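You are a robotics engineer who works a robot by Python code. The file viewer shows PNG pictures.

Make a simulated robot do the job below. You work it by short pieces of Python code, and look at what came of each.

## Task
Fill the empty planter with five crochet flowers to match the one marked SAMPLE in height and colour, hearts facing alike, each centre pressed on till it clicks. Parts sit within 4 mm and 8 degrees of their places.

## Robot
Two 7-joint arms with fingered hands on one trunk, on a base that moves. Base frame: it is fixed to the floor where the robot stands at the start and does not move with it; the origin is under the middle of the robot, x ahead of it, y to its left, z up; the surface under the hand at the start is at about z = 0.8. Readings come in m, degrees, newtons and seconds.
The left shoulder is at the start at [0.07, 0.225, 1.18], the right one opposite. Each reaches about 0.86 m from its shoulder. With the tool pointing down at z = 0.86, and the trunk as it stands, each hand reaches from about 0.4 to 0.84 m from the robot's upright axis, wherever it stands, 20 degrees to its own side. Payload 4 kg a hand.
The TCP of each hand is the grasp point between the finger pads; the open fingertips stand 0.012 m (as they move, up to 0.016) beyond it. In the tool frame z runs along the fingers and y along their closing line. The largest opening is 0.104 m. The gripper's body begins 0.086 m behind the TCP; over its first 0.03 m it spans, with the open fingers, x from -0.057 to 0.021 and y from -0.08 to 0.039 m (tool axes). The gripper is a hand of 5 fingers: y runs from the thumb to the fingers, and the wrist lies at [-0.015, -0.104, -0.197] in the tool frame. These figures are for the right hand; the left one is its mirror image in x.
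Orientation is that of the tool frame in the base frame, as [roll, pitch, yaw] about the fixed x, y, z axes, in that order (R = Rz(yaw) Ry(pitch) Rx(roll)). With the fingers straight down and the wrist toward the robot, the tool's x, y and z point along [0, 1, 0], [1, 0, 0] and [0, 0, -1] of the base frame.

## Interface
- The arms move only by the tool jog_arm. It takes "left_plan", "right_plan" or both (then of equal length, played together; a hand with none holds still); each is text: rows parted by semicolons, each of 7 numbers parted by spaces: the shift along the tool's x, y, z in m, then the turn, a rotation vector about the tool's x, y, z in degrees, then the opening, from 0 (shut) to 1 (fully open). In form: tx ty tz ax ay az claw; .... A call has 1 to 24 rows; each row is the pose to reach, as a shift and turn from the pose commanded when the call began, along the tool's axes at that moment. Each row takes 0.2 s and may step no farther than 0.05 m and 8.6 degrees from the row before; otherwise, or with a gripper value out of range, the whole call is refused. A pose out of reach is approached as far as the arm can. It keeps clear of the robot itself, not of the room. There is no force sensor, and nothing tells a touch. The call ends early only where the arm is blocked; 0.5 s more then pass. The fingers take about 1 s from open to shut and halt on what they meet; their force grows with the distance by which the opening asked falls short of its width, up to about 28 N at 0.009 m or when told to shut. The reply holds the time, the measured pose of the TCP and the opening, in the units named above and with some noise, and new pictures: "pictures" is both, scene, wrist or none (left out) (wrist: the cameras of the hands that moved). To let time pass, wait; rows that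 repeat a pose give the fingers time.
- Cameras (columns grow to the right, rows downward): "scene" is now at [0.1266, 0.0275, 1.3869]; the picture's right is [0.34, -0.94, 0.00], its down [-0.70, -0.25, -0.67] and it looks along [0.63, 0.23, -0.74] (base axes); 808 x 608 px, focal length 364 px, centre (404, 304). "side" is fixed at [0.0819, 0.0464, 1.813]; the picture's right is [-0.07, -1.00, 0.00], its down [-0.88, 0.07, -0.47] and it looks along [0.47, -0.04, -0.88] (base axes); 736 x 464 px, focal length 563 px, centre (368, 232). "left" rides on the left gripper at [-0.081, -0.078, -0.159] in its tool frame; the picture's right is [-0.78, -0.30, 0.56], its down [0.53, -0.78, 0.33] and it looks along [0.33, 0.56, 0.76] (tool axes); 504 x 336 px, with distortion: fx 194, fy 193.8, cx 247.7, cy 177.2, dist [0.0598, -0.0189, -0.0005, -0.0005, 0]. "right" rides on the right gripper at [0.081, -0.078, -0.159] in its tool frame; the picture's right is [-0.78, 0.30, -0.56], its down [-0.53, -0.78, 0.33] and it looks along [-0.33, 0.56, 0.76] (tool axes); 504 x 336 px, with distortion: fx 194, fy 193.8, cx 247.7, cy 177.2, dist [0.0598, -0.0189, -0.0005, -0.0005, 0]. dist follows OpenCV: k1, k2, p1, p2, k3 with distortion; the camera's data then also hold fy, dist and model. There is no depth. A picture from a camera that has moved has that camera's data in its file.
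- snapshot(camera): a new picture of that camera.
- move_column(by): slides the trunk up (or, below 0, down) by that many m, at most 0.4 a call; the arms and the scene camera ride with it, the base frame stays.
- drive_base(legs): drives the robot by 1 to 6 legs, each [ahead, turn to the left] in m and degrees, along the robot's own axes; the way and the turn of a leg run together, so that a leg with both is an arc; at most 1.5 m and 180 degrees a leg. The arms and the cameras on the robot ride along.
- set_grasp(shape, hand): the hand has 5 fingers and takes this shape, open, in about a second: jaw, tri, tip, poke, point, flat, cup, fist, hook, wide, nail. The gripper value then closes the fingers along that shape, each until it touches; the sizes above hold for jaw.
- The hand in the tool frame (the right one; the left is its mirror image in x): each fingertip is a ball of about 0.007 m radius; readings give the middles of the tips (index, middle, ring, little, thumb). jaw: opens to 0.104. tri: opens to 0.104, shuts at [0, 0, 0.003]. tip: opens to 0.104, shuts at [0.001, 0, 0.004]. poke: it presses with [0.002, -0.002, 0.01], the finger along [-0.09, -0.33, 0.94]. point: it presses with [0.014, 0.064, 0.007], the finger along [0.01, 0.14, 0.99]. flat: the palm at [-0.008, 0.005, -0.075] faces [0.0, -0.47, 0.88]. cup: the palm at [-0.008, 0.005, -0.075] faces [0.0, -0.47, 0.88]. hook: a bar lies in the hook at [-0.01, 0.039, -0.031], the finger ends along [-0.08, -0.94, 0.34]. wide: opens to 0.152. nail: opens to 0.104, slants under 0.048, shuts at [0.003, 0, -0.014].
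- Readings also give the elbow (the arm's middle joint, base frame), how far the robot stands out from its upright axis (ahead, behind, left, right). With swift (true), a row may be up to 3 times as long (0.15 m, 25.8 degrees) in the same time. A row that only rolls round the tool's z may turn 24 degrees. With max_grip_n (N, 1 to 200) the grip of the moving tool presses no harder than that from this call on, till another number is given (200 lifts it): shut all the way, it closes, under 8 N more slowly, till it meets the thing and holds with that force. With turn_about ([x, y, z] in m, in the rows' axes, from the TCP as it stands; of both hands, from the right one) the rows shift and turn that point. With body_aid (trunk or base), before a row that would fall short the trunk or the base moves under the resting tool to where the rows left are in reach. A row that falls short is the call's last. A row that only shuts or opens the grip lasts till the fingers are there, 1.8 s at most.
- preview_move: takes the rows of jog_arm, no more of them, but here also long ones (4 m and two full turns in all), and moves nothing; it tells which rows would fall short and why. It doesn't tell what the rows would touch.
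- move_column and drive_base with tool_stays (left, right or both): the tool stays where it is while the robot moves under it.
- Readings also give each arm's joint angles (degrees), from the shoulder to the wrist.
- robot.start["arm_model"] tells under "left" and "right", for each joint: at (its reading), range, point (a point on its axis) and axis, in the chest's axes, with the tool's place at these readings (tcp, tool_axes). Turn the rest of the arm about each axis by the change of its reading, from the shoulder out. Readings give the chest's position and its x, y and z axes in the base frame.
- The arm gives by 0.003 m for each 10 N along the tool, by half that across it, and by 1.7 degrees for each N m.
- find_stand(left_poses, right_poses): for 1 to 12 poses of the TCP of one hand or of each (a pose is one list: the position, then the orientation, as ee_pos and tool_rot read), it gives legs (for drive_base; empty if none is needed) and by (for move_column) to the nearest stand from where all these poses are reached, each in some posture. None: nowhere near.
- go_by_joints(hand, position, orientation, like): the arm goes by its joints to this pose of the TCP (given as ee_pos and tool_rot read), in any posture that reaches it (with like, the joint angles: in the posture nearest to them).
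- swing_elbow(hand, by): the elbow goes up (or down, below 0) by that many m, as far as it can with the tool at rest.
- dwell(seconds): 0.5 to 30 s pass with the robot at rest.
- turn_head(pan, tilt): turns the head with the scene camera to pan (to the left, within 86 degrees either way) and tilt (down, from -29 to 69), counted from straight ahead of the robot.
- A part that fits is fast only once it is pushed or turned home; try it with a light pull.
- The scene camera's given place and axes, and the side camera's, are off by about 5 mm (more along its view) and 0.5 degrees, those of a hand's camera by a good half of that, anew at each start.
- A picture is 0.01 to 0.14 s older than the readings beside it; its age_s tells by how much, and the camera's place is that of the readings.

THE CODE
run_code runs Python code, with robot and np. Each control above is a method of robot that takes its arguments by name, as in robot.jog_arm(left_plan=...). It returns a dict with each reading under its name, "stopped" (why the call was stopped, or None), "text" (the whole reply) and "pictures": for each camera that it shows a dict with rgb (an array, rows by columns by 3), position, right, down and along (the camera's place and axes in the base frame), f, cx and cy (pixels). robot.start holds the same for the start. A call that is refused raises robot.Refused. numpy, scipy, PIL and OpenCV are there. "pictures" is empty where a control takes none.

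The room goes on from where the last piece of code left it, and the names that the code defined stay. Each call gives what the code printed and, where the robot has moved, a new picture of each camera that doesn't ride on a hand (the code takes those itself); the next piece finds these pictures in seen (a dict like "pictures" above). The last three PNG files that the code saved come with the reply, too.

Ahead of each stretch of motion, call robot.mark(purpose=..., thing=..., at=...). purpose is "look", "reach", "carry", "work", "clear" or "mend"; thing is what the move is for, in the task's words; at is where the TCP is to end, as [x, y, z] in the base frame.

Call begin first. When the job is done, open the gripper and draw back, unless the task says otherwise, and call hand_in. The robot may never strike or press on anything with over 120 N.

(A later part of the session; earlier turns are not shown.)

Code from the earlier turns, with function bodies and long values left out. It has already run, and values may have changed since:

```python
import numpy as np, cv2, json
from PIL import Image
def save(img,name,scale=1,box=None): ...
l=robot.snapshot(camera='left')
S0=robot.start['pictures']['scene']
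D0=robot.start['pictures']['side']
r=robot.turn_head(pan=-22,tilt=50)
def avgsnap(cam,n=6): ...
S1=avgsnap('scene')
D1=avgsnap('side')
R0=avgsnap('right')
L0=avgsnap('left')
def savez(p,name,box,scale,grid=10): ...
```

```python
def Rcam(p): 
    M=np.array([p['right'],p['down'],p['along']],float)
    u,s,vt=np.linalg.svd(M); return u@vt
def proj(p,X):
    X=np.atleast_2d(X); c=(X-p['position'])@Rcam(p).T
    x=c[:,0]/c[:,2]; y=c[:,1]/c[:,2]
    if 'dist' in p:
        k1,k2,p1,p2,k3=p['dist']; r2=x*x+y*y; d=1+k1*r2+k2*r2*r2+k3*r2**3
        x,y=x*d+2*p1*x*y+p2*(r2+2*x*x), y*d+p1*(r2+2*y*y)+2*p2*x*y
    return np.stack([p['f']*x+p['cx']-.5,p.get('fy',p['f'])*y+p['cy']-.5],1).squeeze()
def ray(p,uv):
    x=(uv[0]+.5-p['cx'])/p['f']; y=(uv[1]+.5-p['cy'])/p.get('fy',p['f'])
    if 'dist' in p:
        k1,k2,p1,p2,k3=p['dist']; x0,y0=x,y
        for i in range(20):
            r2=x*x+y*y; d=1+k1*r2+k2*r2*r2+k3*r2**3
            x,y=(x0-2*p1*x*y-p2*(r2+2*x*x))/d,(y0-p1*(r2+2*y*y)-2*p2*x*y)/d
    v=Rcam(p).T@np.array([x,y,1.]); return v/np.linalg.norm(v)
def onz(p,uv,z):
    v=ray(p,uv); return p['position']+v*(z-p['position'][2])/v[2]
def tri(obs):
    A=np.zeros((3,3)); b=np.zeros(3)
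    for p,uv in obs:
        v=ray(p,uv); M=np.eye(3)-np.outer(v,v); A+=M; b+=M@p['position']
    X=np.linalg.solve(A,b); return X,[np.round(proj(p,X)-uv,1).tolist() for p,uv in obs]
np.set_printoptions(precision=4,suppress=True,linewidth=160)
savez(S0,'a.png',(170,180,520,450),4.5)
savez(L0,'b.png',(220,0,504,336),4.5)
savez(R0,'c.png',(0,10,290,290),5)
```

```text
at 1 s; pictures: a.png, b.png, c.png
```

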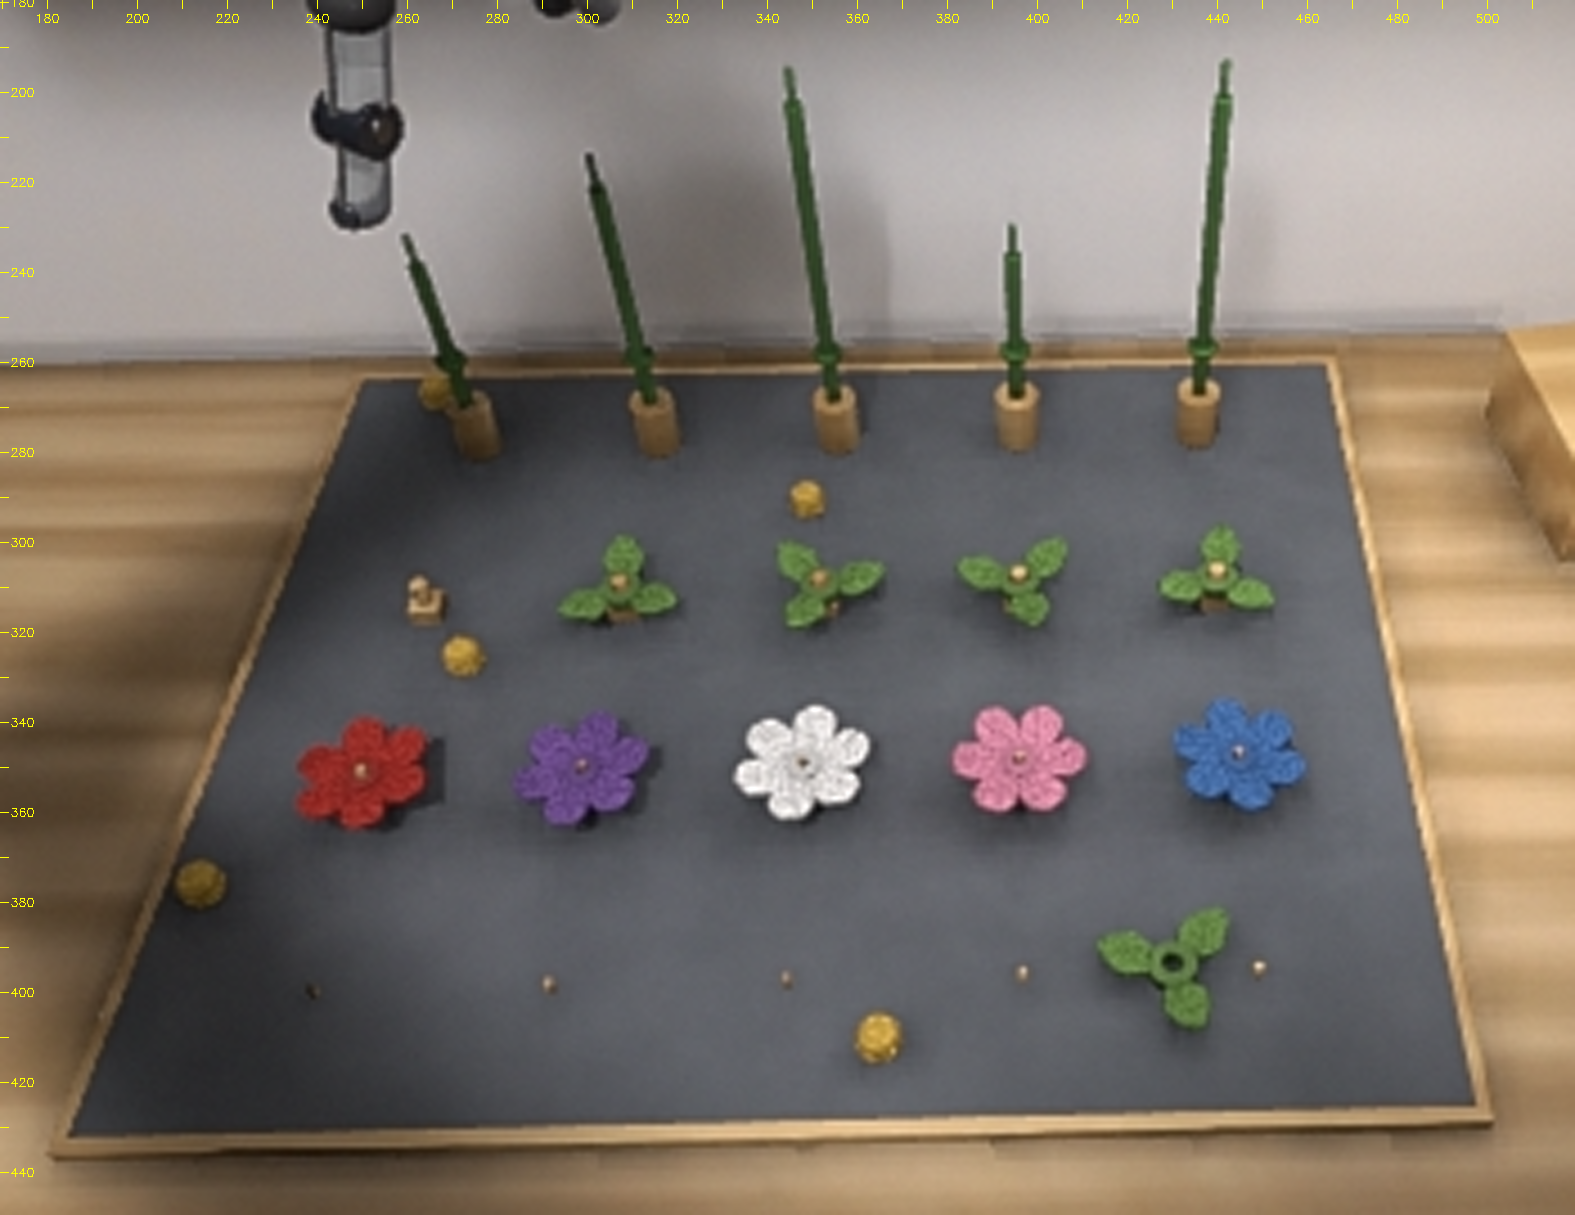

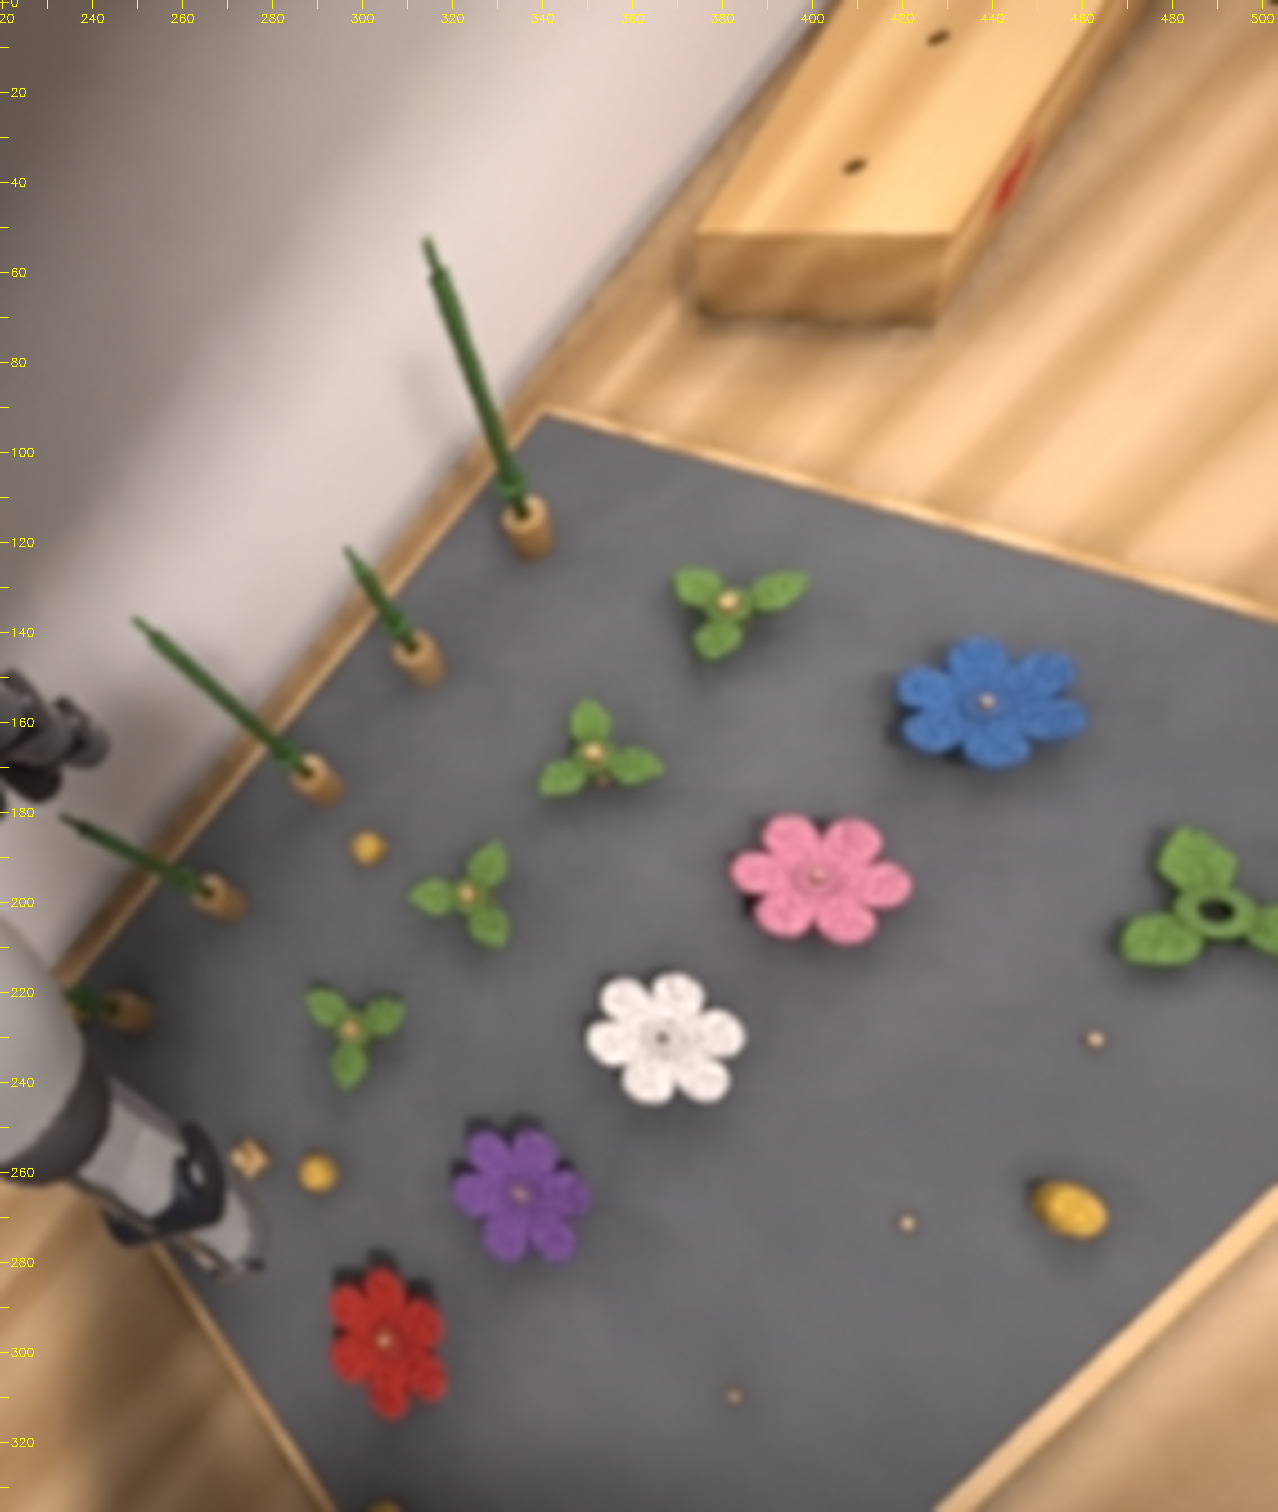

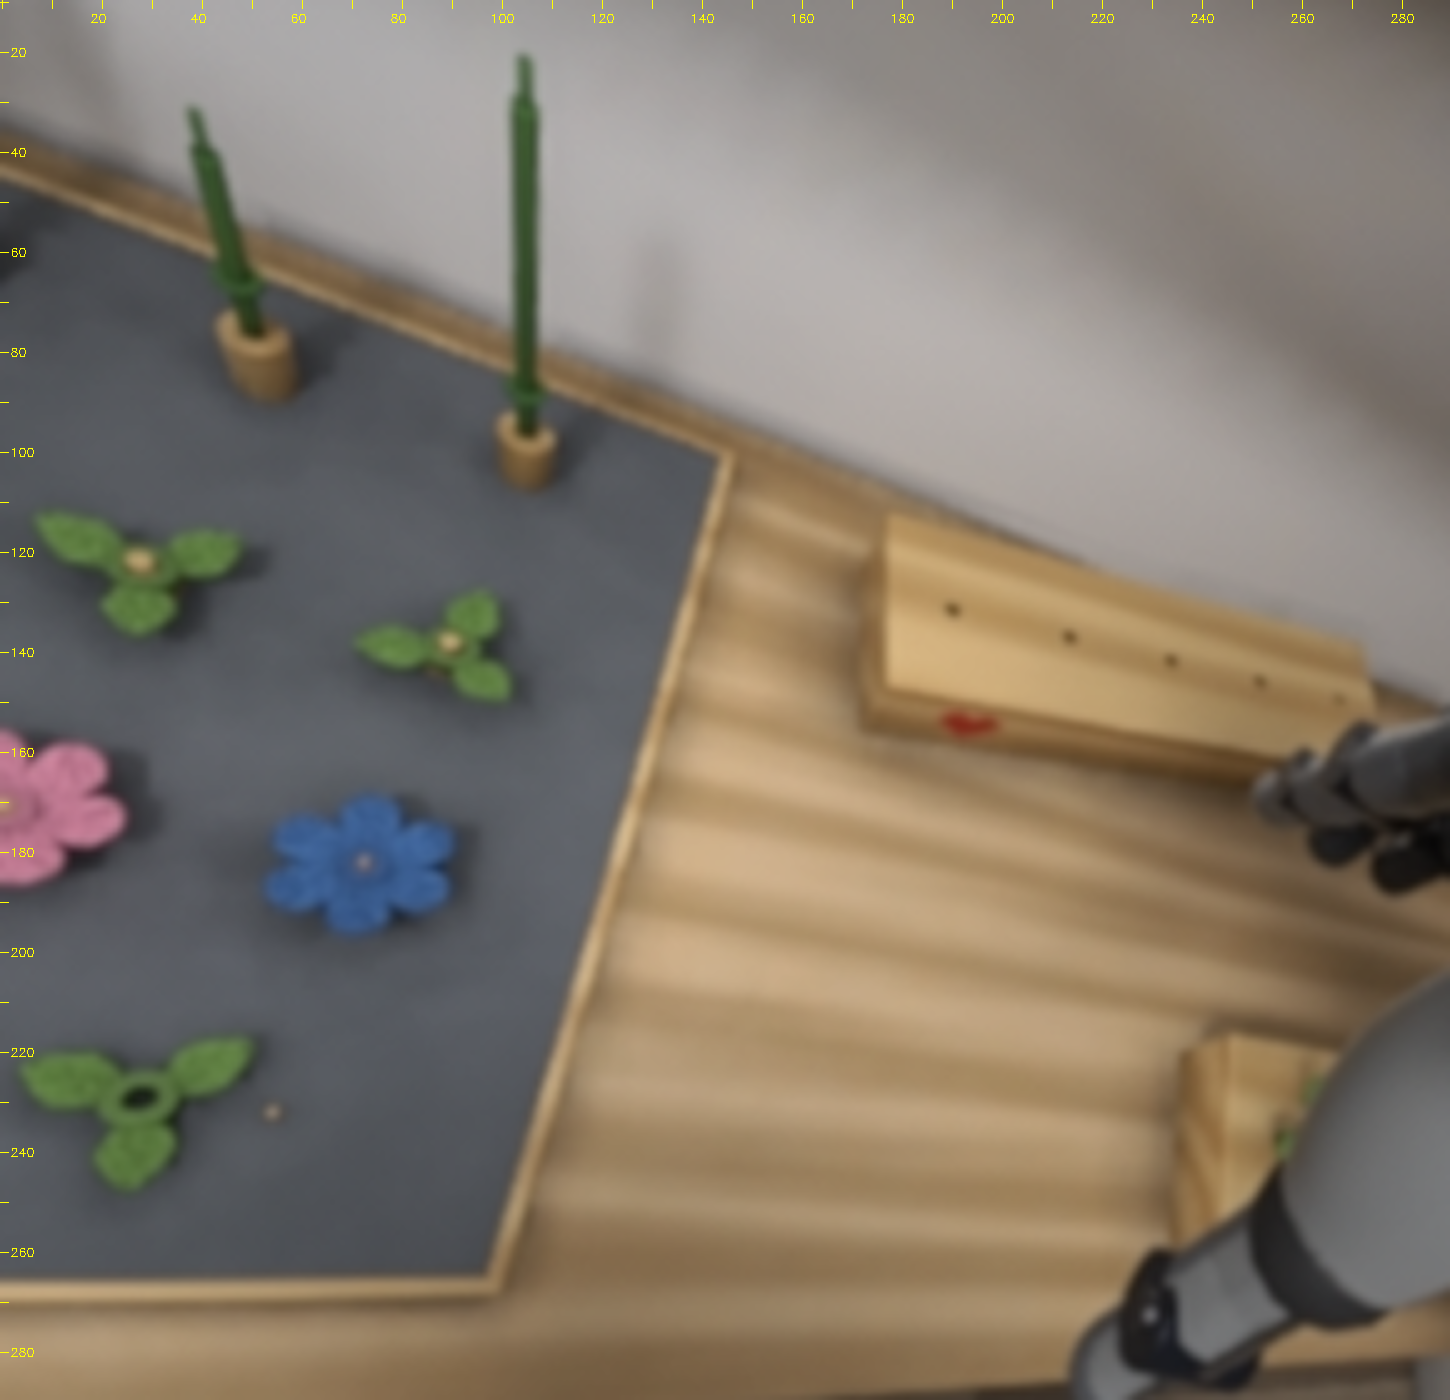

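```python
from scipy.optimize import least_squares
from scipy.spatial.transform import Rotation as Rot
def Z(box,scale,d): return {k:np.array([box[0]+v[0]/scale-.5,box[1]+v[1]/scale-.5]) for k,v in d.items()}
V={}
V['S0']=dict(cam='scene',p=S0,obs=Z((170,180),4.5,dict(red=(361,771),purple=(581,766),white=(803,762),pink=(1019,758),blue=(1238,752),lp0=(419,585),lp1=(619,581),lp2=(819,577),lp3=(1018,573),lp4=(1217,569),sp0=(312,991),sp1=(548,984),sp2=(786,978),sp3=(1022,972),sp4=(1259,967),st0=(405,234),st1=(589,154),st2=(787,67),st3=(1011,225),st4=(1226,60),c1=(807,499),c2=(463,656),c3=(200,884),c4=(878,1038),ll=(1172,962),m0=(362,380),m1=(1327,365),m2=(1477,1106),m3=(67,1137))))
V['S1']=dict(cam='scene',p=S1,obs=Z((0,200),3.5,dict(white=(517,827),pink=(715,697),blue=(892,581),lp1=(224,802),lp2=(441,673),lp3=(631,561),lp4=(800,461),sp3=(816,850),sp4=(994,717),st2=(72,267),st3=(432,293),st4=(539,76),c1=(392,616),ll=(929,759),h0=(1018,178),h1=(1102,122),h2=(1178,72),h3=(1249,24),m1=(806,264),m2=(1190,703))))
V['D1']=dict(cam='side',p=D1,obs=Z((80,120),4,dict(red=(287,932),purple=(481,851),white=(668,772),pink=(848,698),blue=(1023,624),lp0=(233,743),lp1=(419,667),lp2=(600,594),lp3=(775,525),lp4=(945,458),sp0=(351,1126),sp1=(546,1038),sp2=(737,954),sp3=(921,873),sp4=(1101,796),st2=(425,199),st3=(660,229),st4=(815,58),c1=(545,511),c2=(307,788),c3=(197,1082),c4=(833,972),ll=(1034,819),h0=(1224,168),h1=(1331,110),m1=(960,187),m2=(1288,833),m3=(218,1322))))
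V['D1']['obs'].update(Z((340,60),4,dict(h2=(396,294),h3=(497,241),h4=(596,188))))
V['L0']=dict(cam='left',p=L0,obs=Z((220,0),4.5,dict(red=(384,1339),purple=(520,1194),white=(662,1038),pink=(818,877),blue=(987,701),lp1=(350,1028),lp2=(466,894),lp3=(593,752),lp4=(728,601),sp1=(734,1395),sp2=(907,1223),sp3=(1095,1039),st1=(62,817),st2=(134,620),st3=(347,548),st4=(427,239),c1=(367,847),c2=(317,1174),c4=(1070,1209),ll=(1216,911),h0=(854,166),h1=(938,38),m1=(545,416))))
V['R0']=dict(cam='right',p=R0,obs=Z((0,10),5,dict(blue=(364,862),lp3=(139,561),lp4=(450,641),sp4=(272,1112),st3=(193,107),st4=(524,55),ll=(139,1098),h0=(952,609),h1=(1070,637),h2=(1172,661),h3=(1260,682),h4=(1339,699),m1=(720,459),m2=(487,1276))))
def blob(p,uv,r=4,sign=-1,it=3):
    g=p['rgb'].astype(float).mean(2); uv=np.array(uv,float)
    for i in range(it):
        x0,y0=int(round(uv[0])),int(round(uv[1]))
        w=g[y0-r:y0+r+1,x0-r:x0+r+1]; 
        bg=np.median(np.r_[w[0],w[-1],w[:,0],w[:,-1]])
        d=sign*(w-bg); d=np.clip(d-0.25*d.max(),0,None)
        yy,xx=np.mgrid[y0-r:y0+r+1,x0-r:x0+r+1]
        uv=np.array([(d*xx).sum(),(d*yy).sum()])/d.sum()
    return uv
for k,uv in dict(h0=(528,267),h1=(559,263),h2=(588,260),h3=(617,257),h4=(645,254)).items(): V['S0']['obs'][k]=blob(S0,uv)
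for n,v in V.items():
    for k in v['obs']:
        if k[0]=='h': 
            u=blob(v['p'],v['obs'][k],3); print(n,k,u-v['obs'][k]); v['obs'][k]=u
def corr(p,d):
    q=dict(p); R=Rcam(p)
    q['position']=p['position']+R.T@d[:3]
    R2=Rot.from_rotvec(d[3:6]).as_matrix().T@R
    q['right'],q['down'],q['along']=R2
    return q
CAMS=['scene','side','left','right']
PRI={'scene':[.004,.004,.007]+[np.radians(.4)]*3,'side':[.004,.004,.007]+[np.radians(.4)]*3,'left':[.002,.002,.004]+[np.radians(.25)]*3,'right':[.002,.002,.004]+[np.radians(.25)]*3}
CAL={c:np.zeros(6) for c in CAMS}; P={}
def BA(extra=None,verbose=True):
    names=sorted({k for v in V.values() for k in v['obs']})
    names=[k for k in names if sum(k in v['obs'] for v in V.values())>=2]
    X0=[tri([(corr(v['p'],CAL[v['cam']]),v['obs'][k]) for v in V.values() if k in v['obs']])[0] for k in names]
    vn=list(V)
    x0=np.r_[np.concatenate([CAL[c] for c in CAMS]),np.zeros(6*len(vn)),np.concatenate(X0)]
    def unpack(x):
        return {c:x[6*i:6*i+6] for i,c in enumerate(CAMS)},{n:x[24+6*i:30+6*i] for i,n in enumerate(vn)},{k:x[24+6*len(vn)+3*i:27+6*len(vn)+3*i] for i,k in enumerate(names)}
    def f(x):
        cal,dv,pts=unpack(x); r=[cal[c]/PRI[c] for c in CAMS]
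        for n,v in V.items():
            r.append(dv[n]/np.array([.0005]*3+[.001]*3)/v.get('loose',1))
            q=corr(v['p'],cal[v['cam']]+dv[n]); ks=[k for k in v['obs'] if k in pts]
            if ks:
                e=np.atleast_2d(proj(q,np.array([pts[k] for k in ks])))-np.array([v['obs'][k] for k in ks])
                r.append((e/np.array([.6 if k[:2]=='st' or k[0]=='m' else .25 for k in ks])[:,None]).ravel())
        if extra: r.append(extra(pts,cal))
        return np.concatenate(r)
    s=least_squares(f,x0,loss='soft_l1',f_scale=2,x_scale=.001)
    cal,dv,pts=unpack(s.x); CAL.update(cal); P.update(pts)
    for n,v in V.items(): v['q']=corr(v['p'],cal[v['cam']]+dv[n]); v['dv']=dv[n]
    if verbose:
        for c in CAMS: print(c,cal[c][:3]*1000,np.degrees(cal[c][3:]))
        for n,v in V.items():
            e={k:np.linalg.norm(proj(v['q'],pts[k])-u) for k,u in v['obs'].items() if k in pts}
            print(n,'rms',np.sqrt(np.mean(np.square(list(e.values())))).round(2),{k:round(x,1) for k,x in e.items() if x>.7},dv[n][:3]*1000,np.degrees(dv[n][3:]))
    return s
s=BA()
for k,v in P.items(): print(k,v)
```

```text
S0 h0 [0.0067 0.0002]
S0 h1 [-0.0042 -0.0011]
S0 h2 [0.0071 0.0015]
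S0 h3 [-0.0186 -0.0119]
S0 h4 [-0.0039 -0.0018]
S1 h0 [0.0031 0.1657]
S1 h1 [0.039  0.2187]
S1 h2 [0.1028 0.2377]
S1 h3 [0.2762 0.2522]
D1 h0 [-0.001   0.2174]
D1 h1 [0.1763 0.2557]
D1 h2 [0.1065 0.3138]
D1 h3 [0.1117 0.1544]
D1 h4 [0.0843 0.1271]
L0 h0 [0.0859 0.1044]
L0 h1 [ 0.1509 -0.0152]
R0 h0 [0.2443 0.1072]
R0 h1 [-0.0009  0.114 ]
R0 h2 [-0.0692  0.262 ]
R0 h3 [0.3159 0.6702]
R0 h4 [2.5292 3.5307]
scene [4.7516 2.3648 3.3183] [0.1462 0.1001 0.3497]
side [ 0.2724 -0.9191 -6.7124] [ 0.0617 -0.3945 -0.037 ]
left [ 1.5456  1.6288 -5.02  ] [0.1295 0.2951 0.2198]
right [-0.0996 -3.0826  1.354 ] [ 0.2999 -0.1946  0.0971]
S0 rms 0.19 {} [0.0656 0.0465 0.0975] [-0.0196  0.009   0.0224]
S1 rms 0.2 {} [-0.0016 -0.011  -0.0809] [ 0.0227 -0.0069 -0.0155]
D1 rms 0.26 {'m2': np.float64(1.0)} [ 0.0043 -0.0143 -0.0309] [ 0.0013 -0.0073 -0.0008]
L0 rms 0.17 {} [ 0.0905  0.0947 -0.0666] [0.0066 0.0134 0.0106]
R0 rms 1.01 {'h4': np.float64(3.6)} [-0.0062 -0.1544  0.0209] [ 0.0136 -0.0096  0.005 ]
blue [0.5236 0.083  0.8275]
c1 [0.6093 0.3205 0.8129]
c2 [0.4703 0.424  0.8126]
c3 [0.3356 0.4575 0.8131]
c4 [0.3651 0.1769 0.8125]
h0 [ 0.7592 -0.0331  0.8599]
h1 [ 0.7921 -0.093   0.8596]
h2 [ 0.8242 -0.1525  0.8599]
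h3 [ 0.8554 -0.2121  0.8607]
h4 [ 0.887  -0.2712  0.8623]
ll [0.4295 0.0826 0.8152]
lp0 [0.4899 0.4554 0.8273]
lp1 [0.5224 0.3716 0.8266]
lp2 [0.5546 0.2874 0.8267]
lp3 [0.5849 0.2025 0.8285]
lp4 [0.6167 0.1183 0.8288]
m1 [0.7946 0.1069 0.8066]
m2 [ 0.4162 -0.0367  0.8052]
m3 [0.2353 0.4372 0.8088]
pink [0.4915 0.1676 0.8272]
purple [0.4281 0.3356 0.8272]
red [0.3974 0.4211 0.8244]
sp0 [0.3121 0.3884 0.8105]
sp1 [0.3441 0.3045 0.812 ]
sp2 [0.3759 0.22   0.8127]
sp3 [0.4076 0.1357 0.8132]
sp4 [0.4394 0.051  0.8138]
st1 [0.6238 0.4087 0.9799]
st2 [0.656  0.3252 1.0193]
st3 [0.6874 0.241  0.9398]
st4 [0.7192 0.1571 1.0197]
white [0.4609 0.2515 0.8258]
at 1 s; pictures: none, as the robot has not moved
```

```python
V['R0']['obs']['h4']=np.array([267.4,149.4])
s=BA(verbose=False)
savez(S0,'a.png',(0,0,808,120),2,20)
savez(S1,'b.png',(0,0,404,120),4,10)
savez(D1,'c.png',(0,0,736,240),2.2,20)
ps=[robot.snapshot(camera='right') for i in range(3)]
for r in ps: print(r['pictures']['right']['position'],r['pictures']['right']['along'],r['text'][:300])
```

```text
[ 0.4142 -0.0454  1.3041] [ 0.5552 -0.3346 -0.7614] taken
[ 0.4142 -0.0454  1.3041] [ 0.5552 -0.3346 -0.7614] taken
[ 0.4142 -0.0454  1.3041] [ 0.5552 -0.3346 -0.7614] taken
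at 1 s; pictures: a.png, b.png, c.png
```

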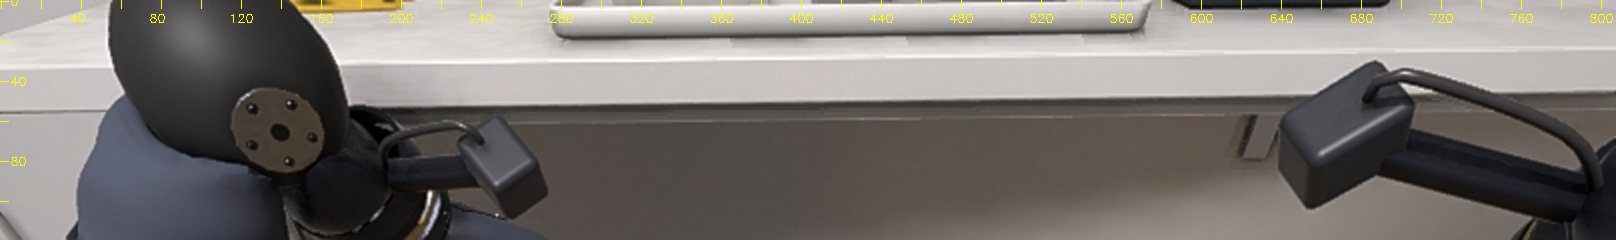

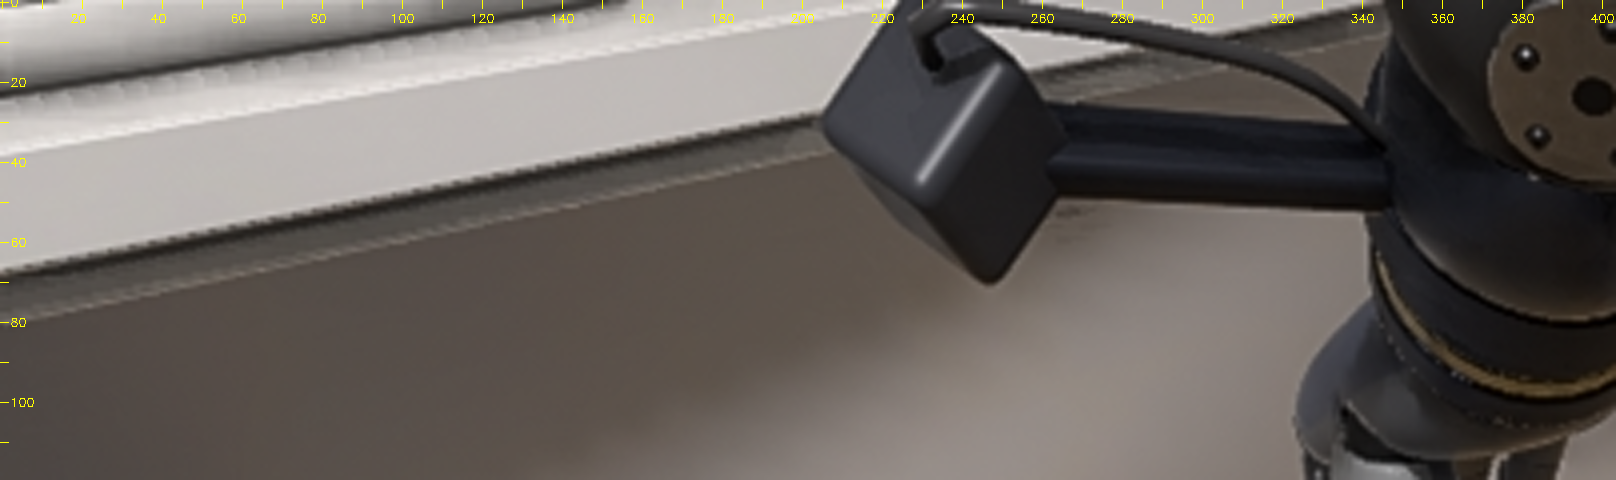

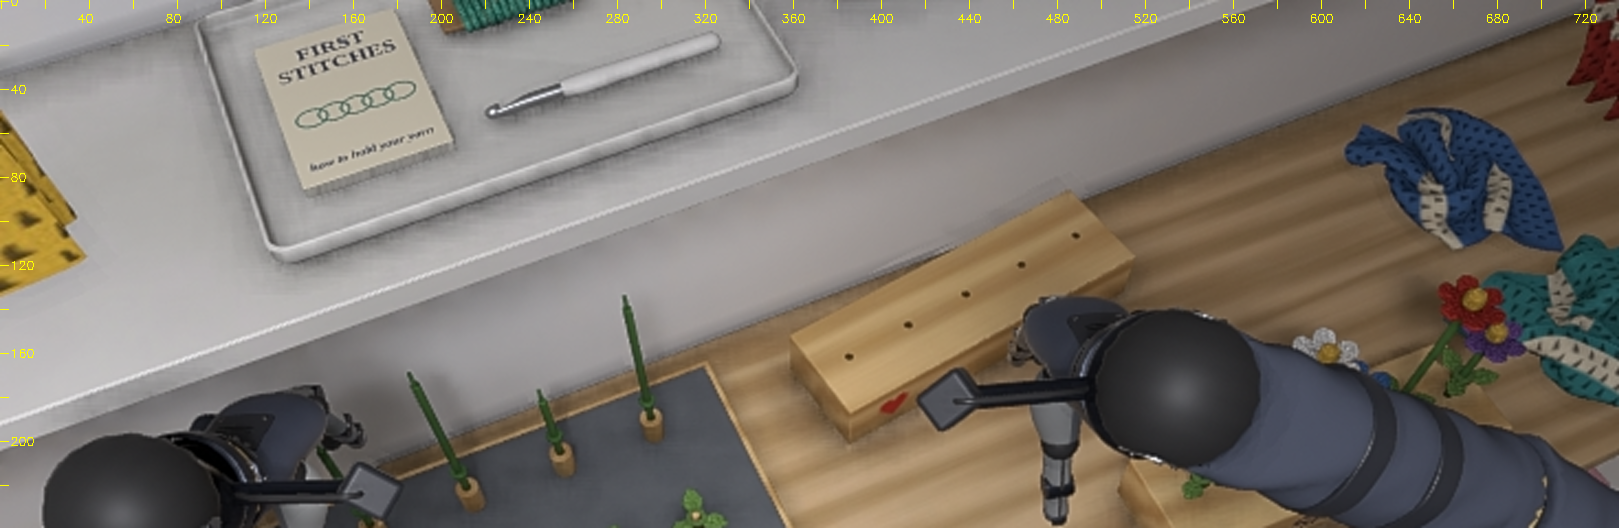

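```python
d=P['lp0']-P['lp4']+P['sp0']-P['sp4']+P['red']-P['blue']; d[2]=0; U=d/np.linalg.norm(d); N=np.array([U[1],-U[0],0]); print('N',N,np.degrees(np.arctan2(N[1],N[0])))
def nu(X): return np.array([X@N,X@U,X[2]])
def line_nz(obs):
    A=[];b=[]
    for q,uv in obs:
        v=nu(ray(q,uv)); c=nu(q['position']); m=np.array([v[2],-v[0]]); m/=np.linalg.norm(m)
        A.append(m); b.append(m@c[[0,2]])
    return np.linalg.lstsq(np.array(A),np.array(b),rcond=None)[0]
q0,q1,qd=V['S0']['q'],V['S1']['q'],V['D1']['q']
print('shelf lower edge',line_nz([(q0,(400,50.5)),(q1,(100,47)),(qd,(300,109))]))
print('shelf top edge',line_nz([(q0,(400,28)),(qd,(300,96))]))
print('wall', nu(onz(qd,(560,70),0.8)), nu(onz(q0,(200,260),.8)))
print('table edge', nu(onz(q0,(400,460),.8)),nu(onz(q0,(100,474),.8)))
print('bracket',nu(onz(q0,(627,78),1.2)), [nu(q0['position']+ray(q0,(627,78))*t) for t in (.8,.85,.9)])
for k,v in P.items(): print(k,nu(v))
# sample
ob=Z((410,135),7,dict(b0=(270,915),b1=(428,810),b2=(574,716),b3=(711,628),b4=(837,545),t0=(317,525),t1=(521,285),t2=(631,458),t3=(850,108),t4=(914,288),l0=(281,840),l1=(445,738),l2=(595,640),l3=(733,558),l4=(862,475)))
for i in range(5):
    b=onz(q1,ob['b%d'%i],0.86)
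    def hz(uv):
        zs=np.arange(.86,1.2,.0005); e=[np.linalg.norm(proj(q1,[b[0],b[1],z])-uv) for z in zs]; return zs[np.argmin(e)].round(4),np.min(e).round(1)
    print(i,b,nu(b),hz(ob['t%d'%i]),hz(ob['l%d'%i]))
ob=Z((340,60),4,dict(a=(78,372),b=(585,106),c=(704,230),d=(186,511),e=(186,563)))
for k in 'abcd': print(k,onz(qd,ob[k],.86),nu(onz(qd,ob[k],.86)))
print(onz(qd,ob['e'],.80))
```

```text
N [0.9358 0.3524 0.    ] 20.63628534216916
shelf lower edge [0.5442 1.2859]
shelf top edge [0.5492 1.3022]
wall [ 0.8047 -0.8212  0.8   ] [0.8068 0.4568 0.8   ]
table edge [ 0.3264 -0.0208  0.8   ] [0.3157 0.4354 0.8   ]
bracket [ 0.7466 -0.3763  1.2   ] [array([ 0.8018, -0.4077,  1.1836]), array([ 0.8439, -0.4317,  1.1712]), array([ 0.886 , -0.4557,  1.1587])]
blue [ 0.5201 -0.107   0.8263]
c1 [0.6843 0.0856 0.8117]
c2 [0.5902 0.2316 0.8118]
c3 [0.4756 0.3104 0.8125]
c4 [0.4045 0.0369 0.8115]
h0 [ 0.7006 -0.2993  0.8584]
h1 [ 0.7103 -0.3672  0.858 ]
h2 [ 0.7198 -0.4347  0.8579]
h3 [ 0.7282 -0.5018  0.8587]
h4 [ 0.7384 -0.5689  0.8589]
ll [ 0.4316 -0.0742  0.8142]
lp0 [0.6197 0.2541 0.8264]
lp1 [0.6207 0.1641 0.8257]
lp2 [0.6212 0.0738 0.8257]
lp3 [ 0.62   -0.0166  0.8272]
lp4 [ 0.6201 -0.1068  0.8275]
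m1 [ 0.7835 -0.1804  0.8047]
m2 [ 0.3768 -0.1813  0.8047]
m3 [0.3743 0.3267 0.8084]
pink [ 0.5198 -0.0163  0.8262]
purple [0.5195 0.1636 0.8263]
red [0.5208 0.2546 0.8237]
sp0 [0.4292 0.2539 0.81  ]
sp1 [0.4298 0.164  0.8111]
sp2 [0.4299 0.0736 0.8117]
sp3 [ 0.4298 -0.0167  0.8122]
sp4 [ 0.4296 -0.1072  0.8131]
st1 [0.7291 0.1631 0.9791]
st2 [0.7298 0.0735 1.0186]
st3 [ 0.7298 -0.0167  0.9387]
st4 [ 0.7299 -0.1066  1.019 ]
white [0.5207 0.0731 0.8249]
0 [ 0.5899 -0.3243  0.86  ] [ 0.4377 -0.5114  0.86  ] (np.float64(0.996), np.float64(0.3)) (np.float64(0.8895), np.float64(0.2))
1 [ 0.6126 -0.3897  0.86  ] [ 0.436  -0.5806  0.86  ] (np.float64(1.035), np.float64(0.4)) (np.float64(0.8885), np.float64(0.5))
2 [ 0.634  -0.4541  0.86  ] [ 0.4333 -0.6484  0.86  ] (np.float64(0.9545), np.float64(0.4)) (np.float64(0.89), np.float64(0.5))
3 [ 0.6555 -0.5189  0.86  ] [ 0.4305 -0.7166  0.86  ] (np.float64(1.0355), np.float64(0.6)) (np.float64(0.888), np.float64(0.4))
4 [ 0.6776 -0.5834  0.86  ] [ 0.4285 -0.7847  0.86  ] (np.float64(0.955), np.float64(0.4)) (np.float64(0.888), np.float64(0.4))
a [0.7874 0.0203 0.86  ] [ 0.7441 -0.2585  0.86  ]
b [ 0.9505 -0.276   0.86  ] [ 0.7922 -0.5933  0.86  ]
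c [ 0.8573 -0.3254  0.86  ] [ 0.6876 -0.6067  0.86  ]
d [ 0.6969 -0.0288  0.86  ] [ 0.642  -0.2726  0.86  ]
[ 0.7028 -0.0307  0.8   ]
at 1 s; pictures: none, as the robot has not moved
```

```python
savez(R0,'a.png',(280,0,504,220),5)
savez(L0,'b.png',(0,0,160,220),5)
S2=avgsnap('scene',3)
savez(S2,'c.png',(180,0,808,300),2.5,20)
```

```text
at 1 s; pictures: a.png, b.png, c.png
```

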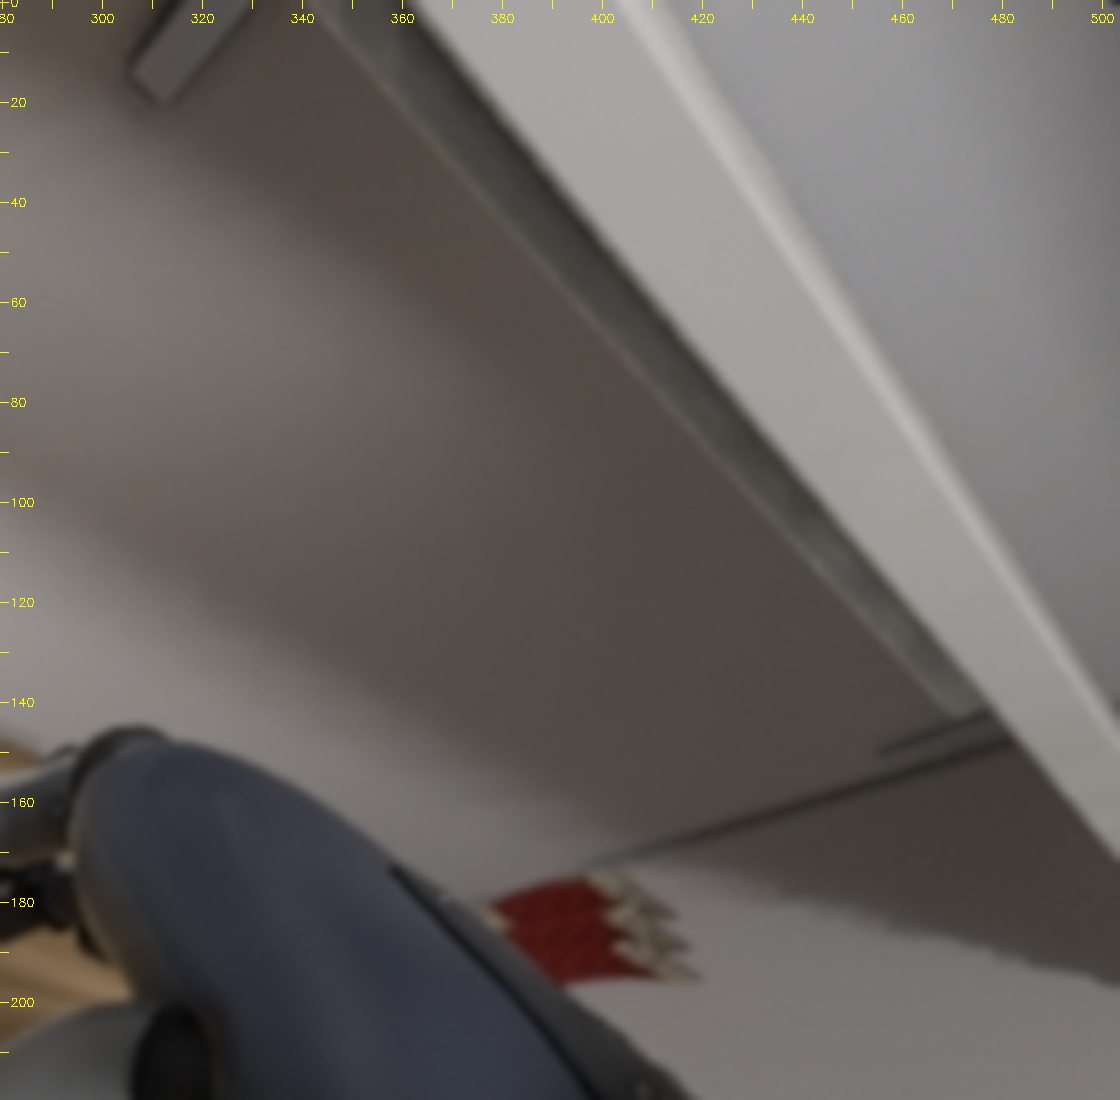

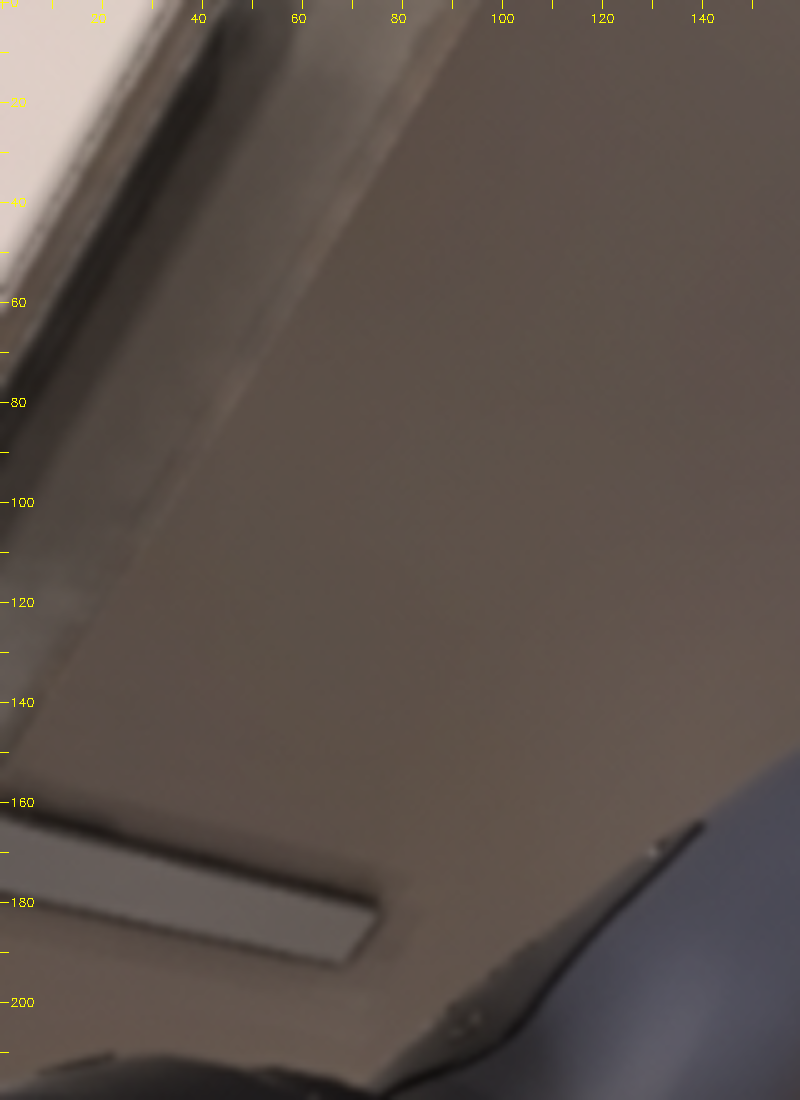

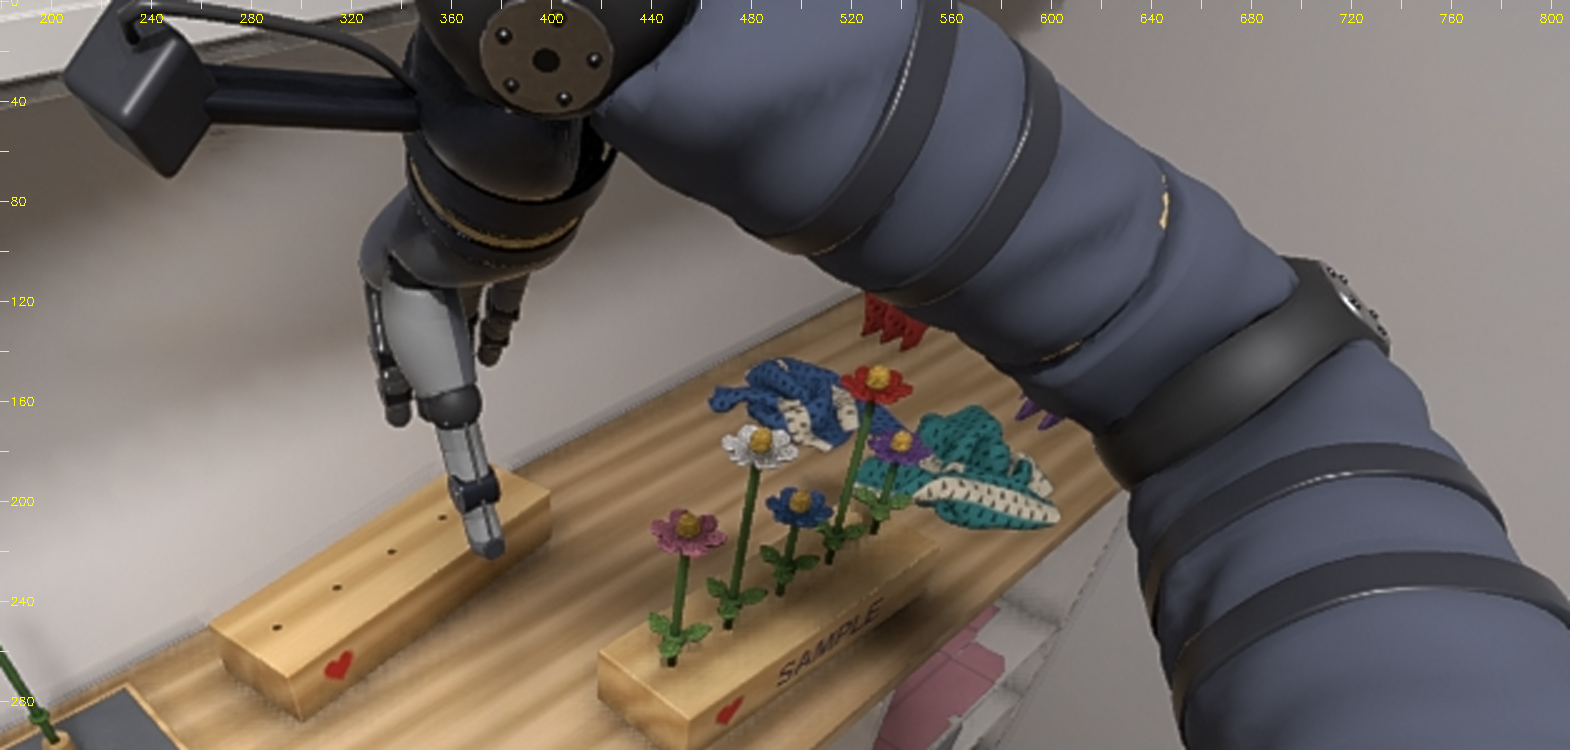

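```python
ql,qr=V['L0']['q'],V['R0']['q']
print('strip',line_nz([(q0,(400,58.5)),(q1,(100,58.5)),(ql,(60,59)),(qr,(400,67))]))
print('shelf low',line_nz([(q0,(400,50.5)),(q1,(100,47)),(qd,(300,109)),(qr,(400,46)),(ql,(20,27))]))
print('shelf top',line_nz([(q0,(400,28)),(qd,(300,96)),(qr,(440,52))]))
print('bracket R',nu(tri([(q0,(627,78)),(qr,(309,17))])[0]), 'L',[nu(ql['position']+ray(ql,(72,187))*t) for t in(.3,.35,.4,.45)])
AM=robot.start['arm_model']
def fk(side,q,allpts=False):
    m=AM[side]; T=np.eye(4); pts=[]; axs=[]
    for i in range(7):
        a=np.array(m['axis'][i]); a=a/np.linalg.norm(a); p=np.array(m['point'][i])
        pts.append(T[:3,:3]@p+T[:3,3]); axs.append(T[:3,:3]@a)
        R=Rot.from_rotvec(a*np.radians(q[i]-m['at'][i])).as_matrix()
        A=np.eye(4); A[:3,:3]=R; A[:3,3]=p-R@p; T=T@A
    pos=T[:3,:3]@np.array(m['tcp'])+T[:3,3]; R=T[:3,:3]@np.array(m['tool_axes']).T
    return (pos,R,np.array(pts),np.array(axs)) if allpts else (pos,R)
for side in('left','right'):
    q=np.array(AM[side]['at']); q2=q.copy(); q2[3]=2
    _,_,pts,_=fk(side,q2,True); print(side,np.linalg.norm(pts[5]-pts[1]),np.linalg.norm(pts[3]-pts[1]),np.linalg.norm(pts[5]-pts[3]))
    for e in (10,20,30,40): q2[3]=e; _,_,pts,_=fk(side,q2,True); print(e,np.linalg.norm(pts[5]-pts[1]))
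    p,R,pts,axs=fk(side,np.zeros(7),True); print(p,R,pts,axs)
print(robot.preview_move(left_plan='0 0 0.05 0 0 0 1')['text'])
```

```text
strip [0.5852 1.2687]
shelf low [0.5489 1.2826]
shelf top [0.551  1.3006]
bracket R [ 0.7859 -0.3987  1.1882] L [array([0.7087, 0.2496, 1.2065]), array([0.7498, 0.2757, 1.1953]), array([0.7909, 0.3019, 1.184 ]), array([0.832 , 0.328 , 1.1727])]
left 0.6406085344334653 0.3306037658587694 0.3106538588203919
10 0.6410607204082036
20 0.6372394308346928
30 0.6285731875667503
40 0.6151281492844369
[ 0.0348  0.2101 -0.8603] [[-0.0002  0.7987 -0.6017]
 [ 1.      0.0003  0.    ]
 [ 0.0002 -0.6017 -0.7987]] [[ 0.0698  0.1549  0.0001]
 [ 0.0698  0.2249  0.0001]
 [ 0.0698  0.225  -0.0989]
 [ 0.0899  0.225  -0.3299]
 [ 0.0699  0.2249 -0.4291]
 [ 0.07    0.225  -0.6399]
 [ 0.07    0.225  -0.695 ]] [[ 0.     -1.     -0.0001]
 [ 1.     -0.      0.0002]
 [-0.0002 -0.0002  1.    ]
 [ 0.0001 -1.     -0.0002]
 [-0.0002 -0.0002  1.    ]
 [ 0.0001 -1.     -0.0002]
 [-0.0001 -0.0002  1.    ]]
right 0.6405560731486576 0.3305594651496157 0.3106467286162852
10 0.6410098977367414
20 0.6371909880015848
30 0.628527475594047
40 0.6150854976165
[ 0.0348 -0.2101 -0.8603] [[ 0.0002  0.7989 -0.6015]
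 [ 1.     -0.0002  0.0001]
 [-0.     -0.6015 -0.7989]] [[ 0.0698 -0.1551  0.0001]
 [ 0.0698 -0.2251  0.0001]
 [ 0.0698 -0.2251 -0.0989]
 [ 0.0899 -0.2251 -0.3299]
 [ 0.0699 -0.2251 -0.429 ]
 [ 0.0699 -0.2251 -0.6399]
 [ 0.07   -0.2251 -0.6949]] [[ 0.     -1.     -0.0001]
 [-1.      0.     -0.0003]
 [ 0.0003  0.     -1.    ]
 [-0.     -1.     -0.    ]
 [ 0.0002  0.     -1.    ]
 [-0.0001 -1.      0.    ]
 [ 0.0004 -0.     -1.    ]]
every row is in reach
left fingertips at the last pose, as now bent (base frame): [[0.538, 0.325, 1.06], [0.539, 0.342, 1.059], [0.54, 0.359, 1.063], [0.537, 0.374, 1.082], [0.421, 0.331, 1.061]]
at 1 s; pictures: scene, side
```

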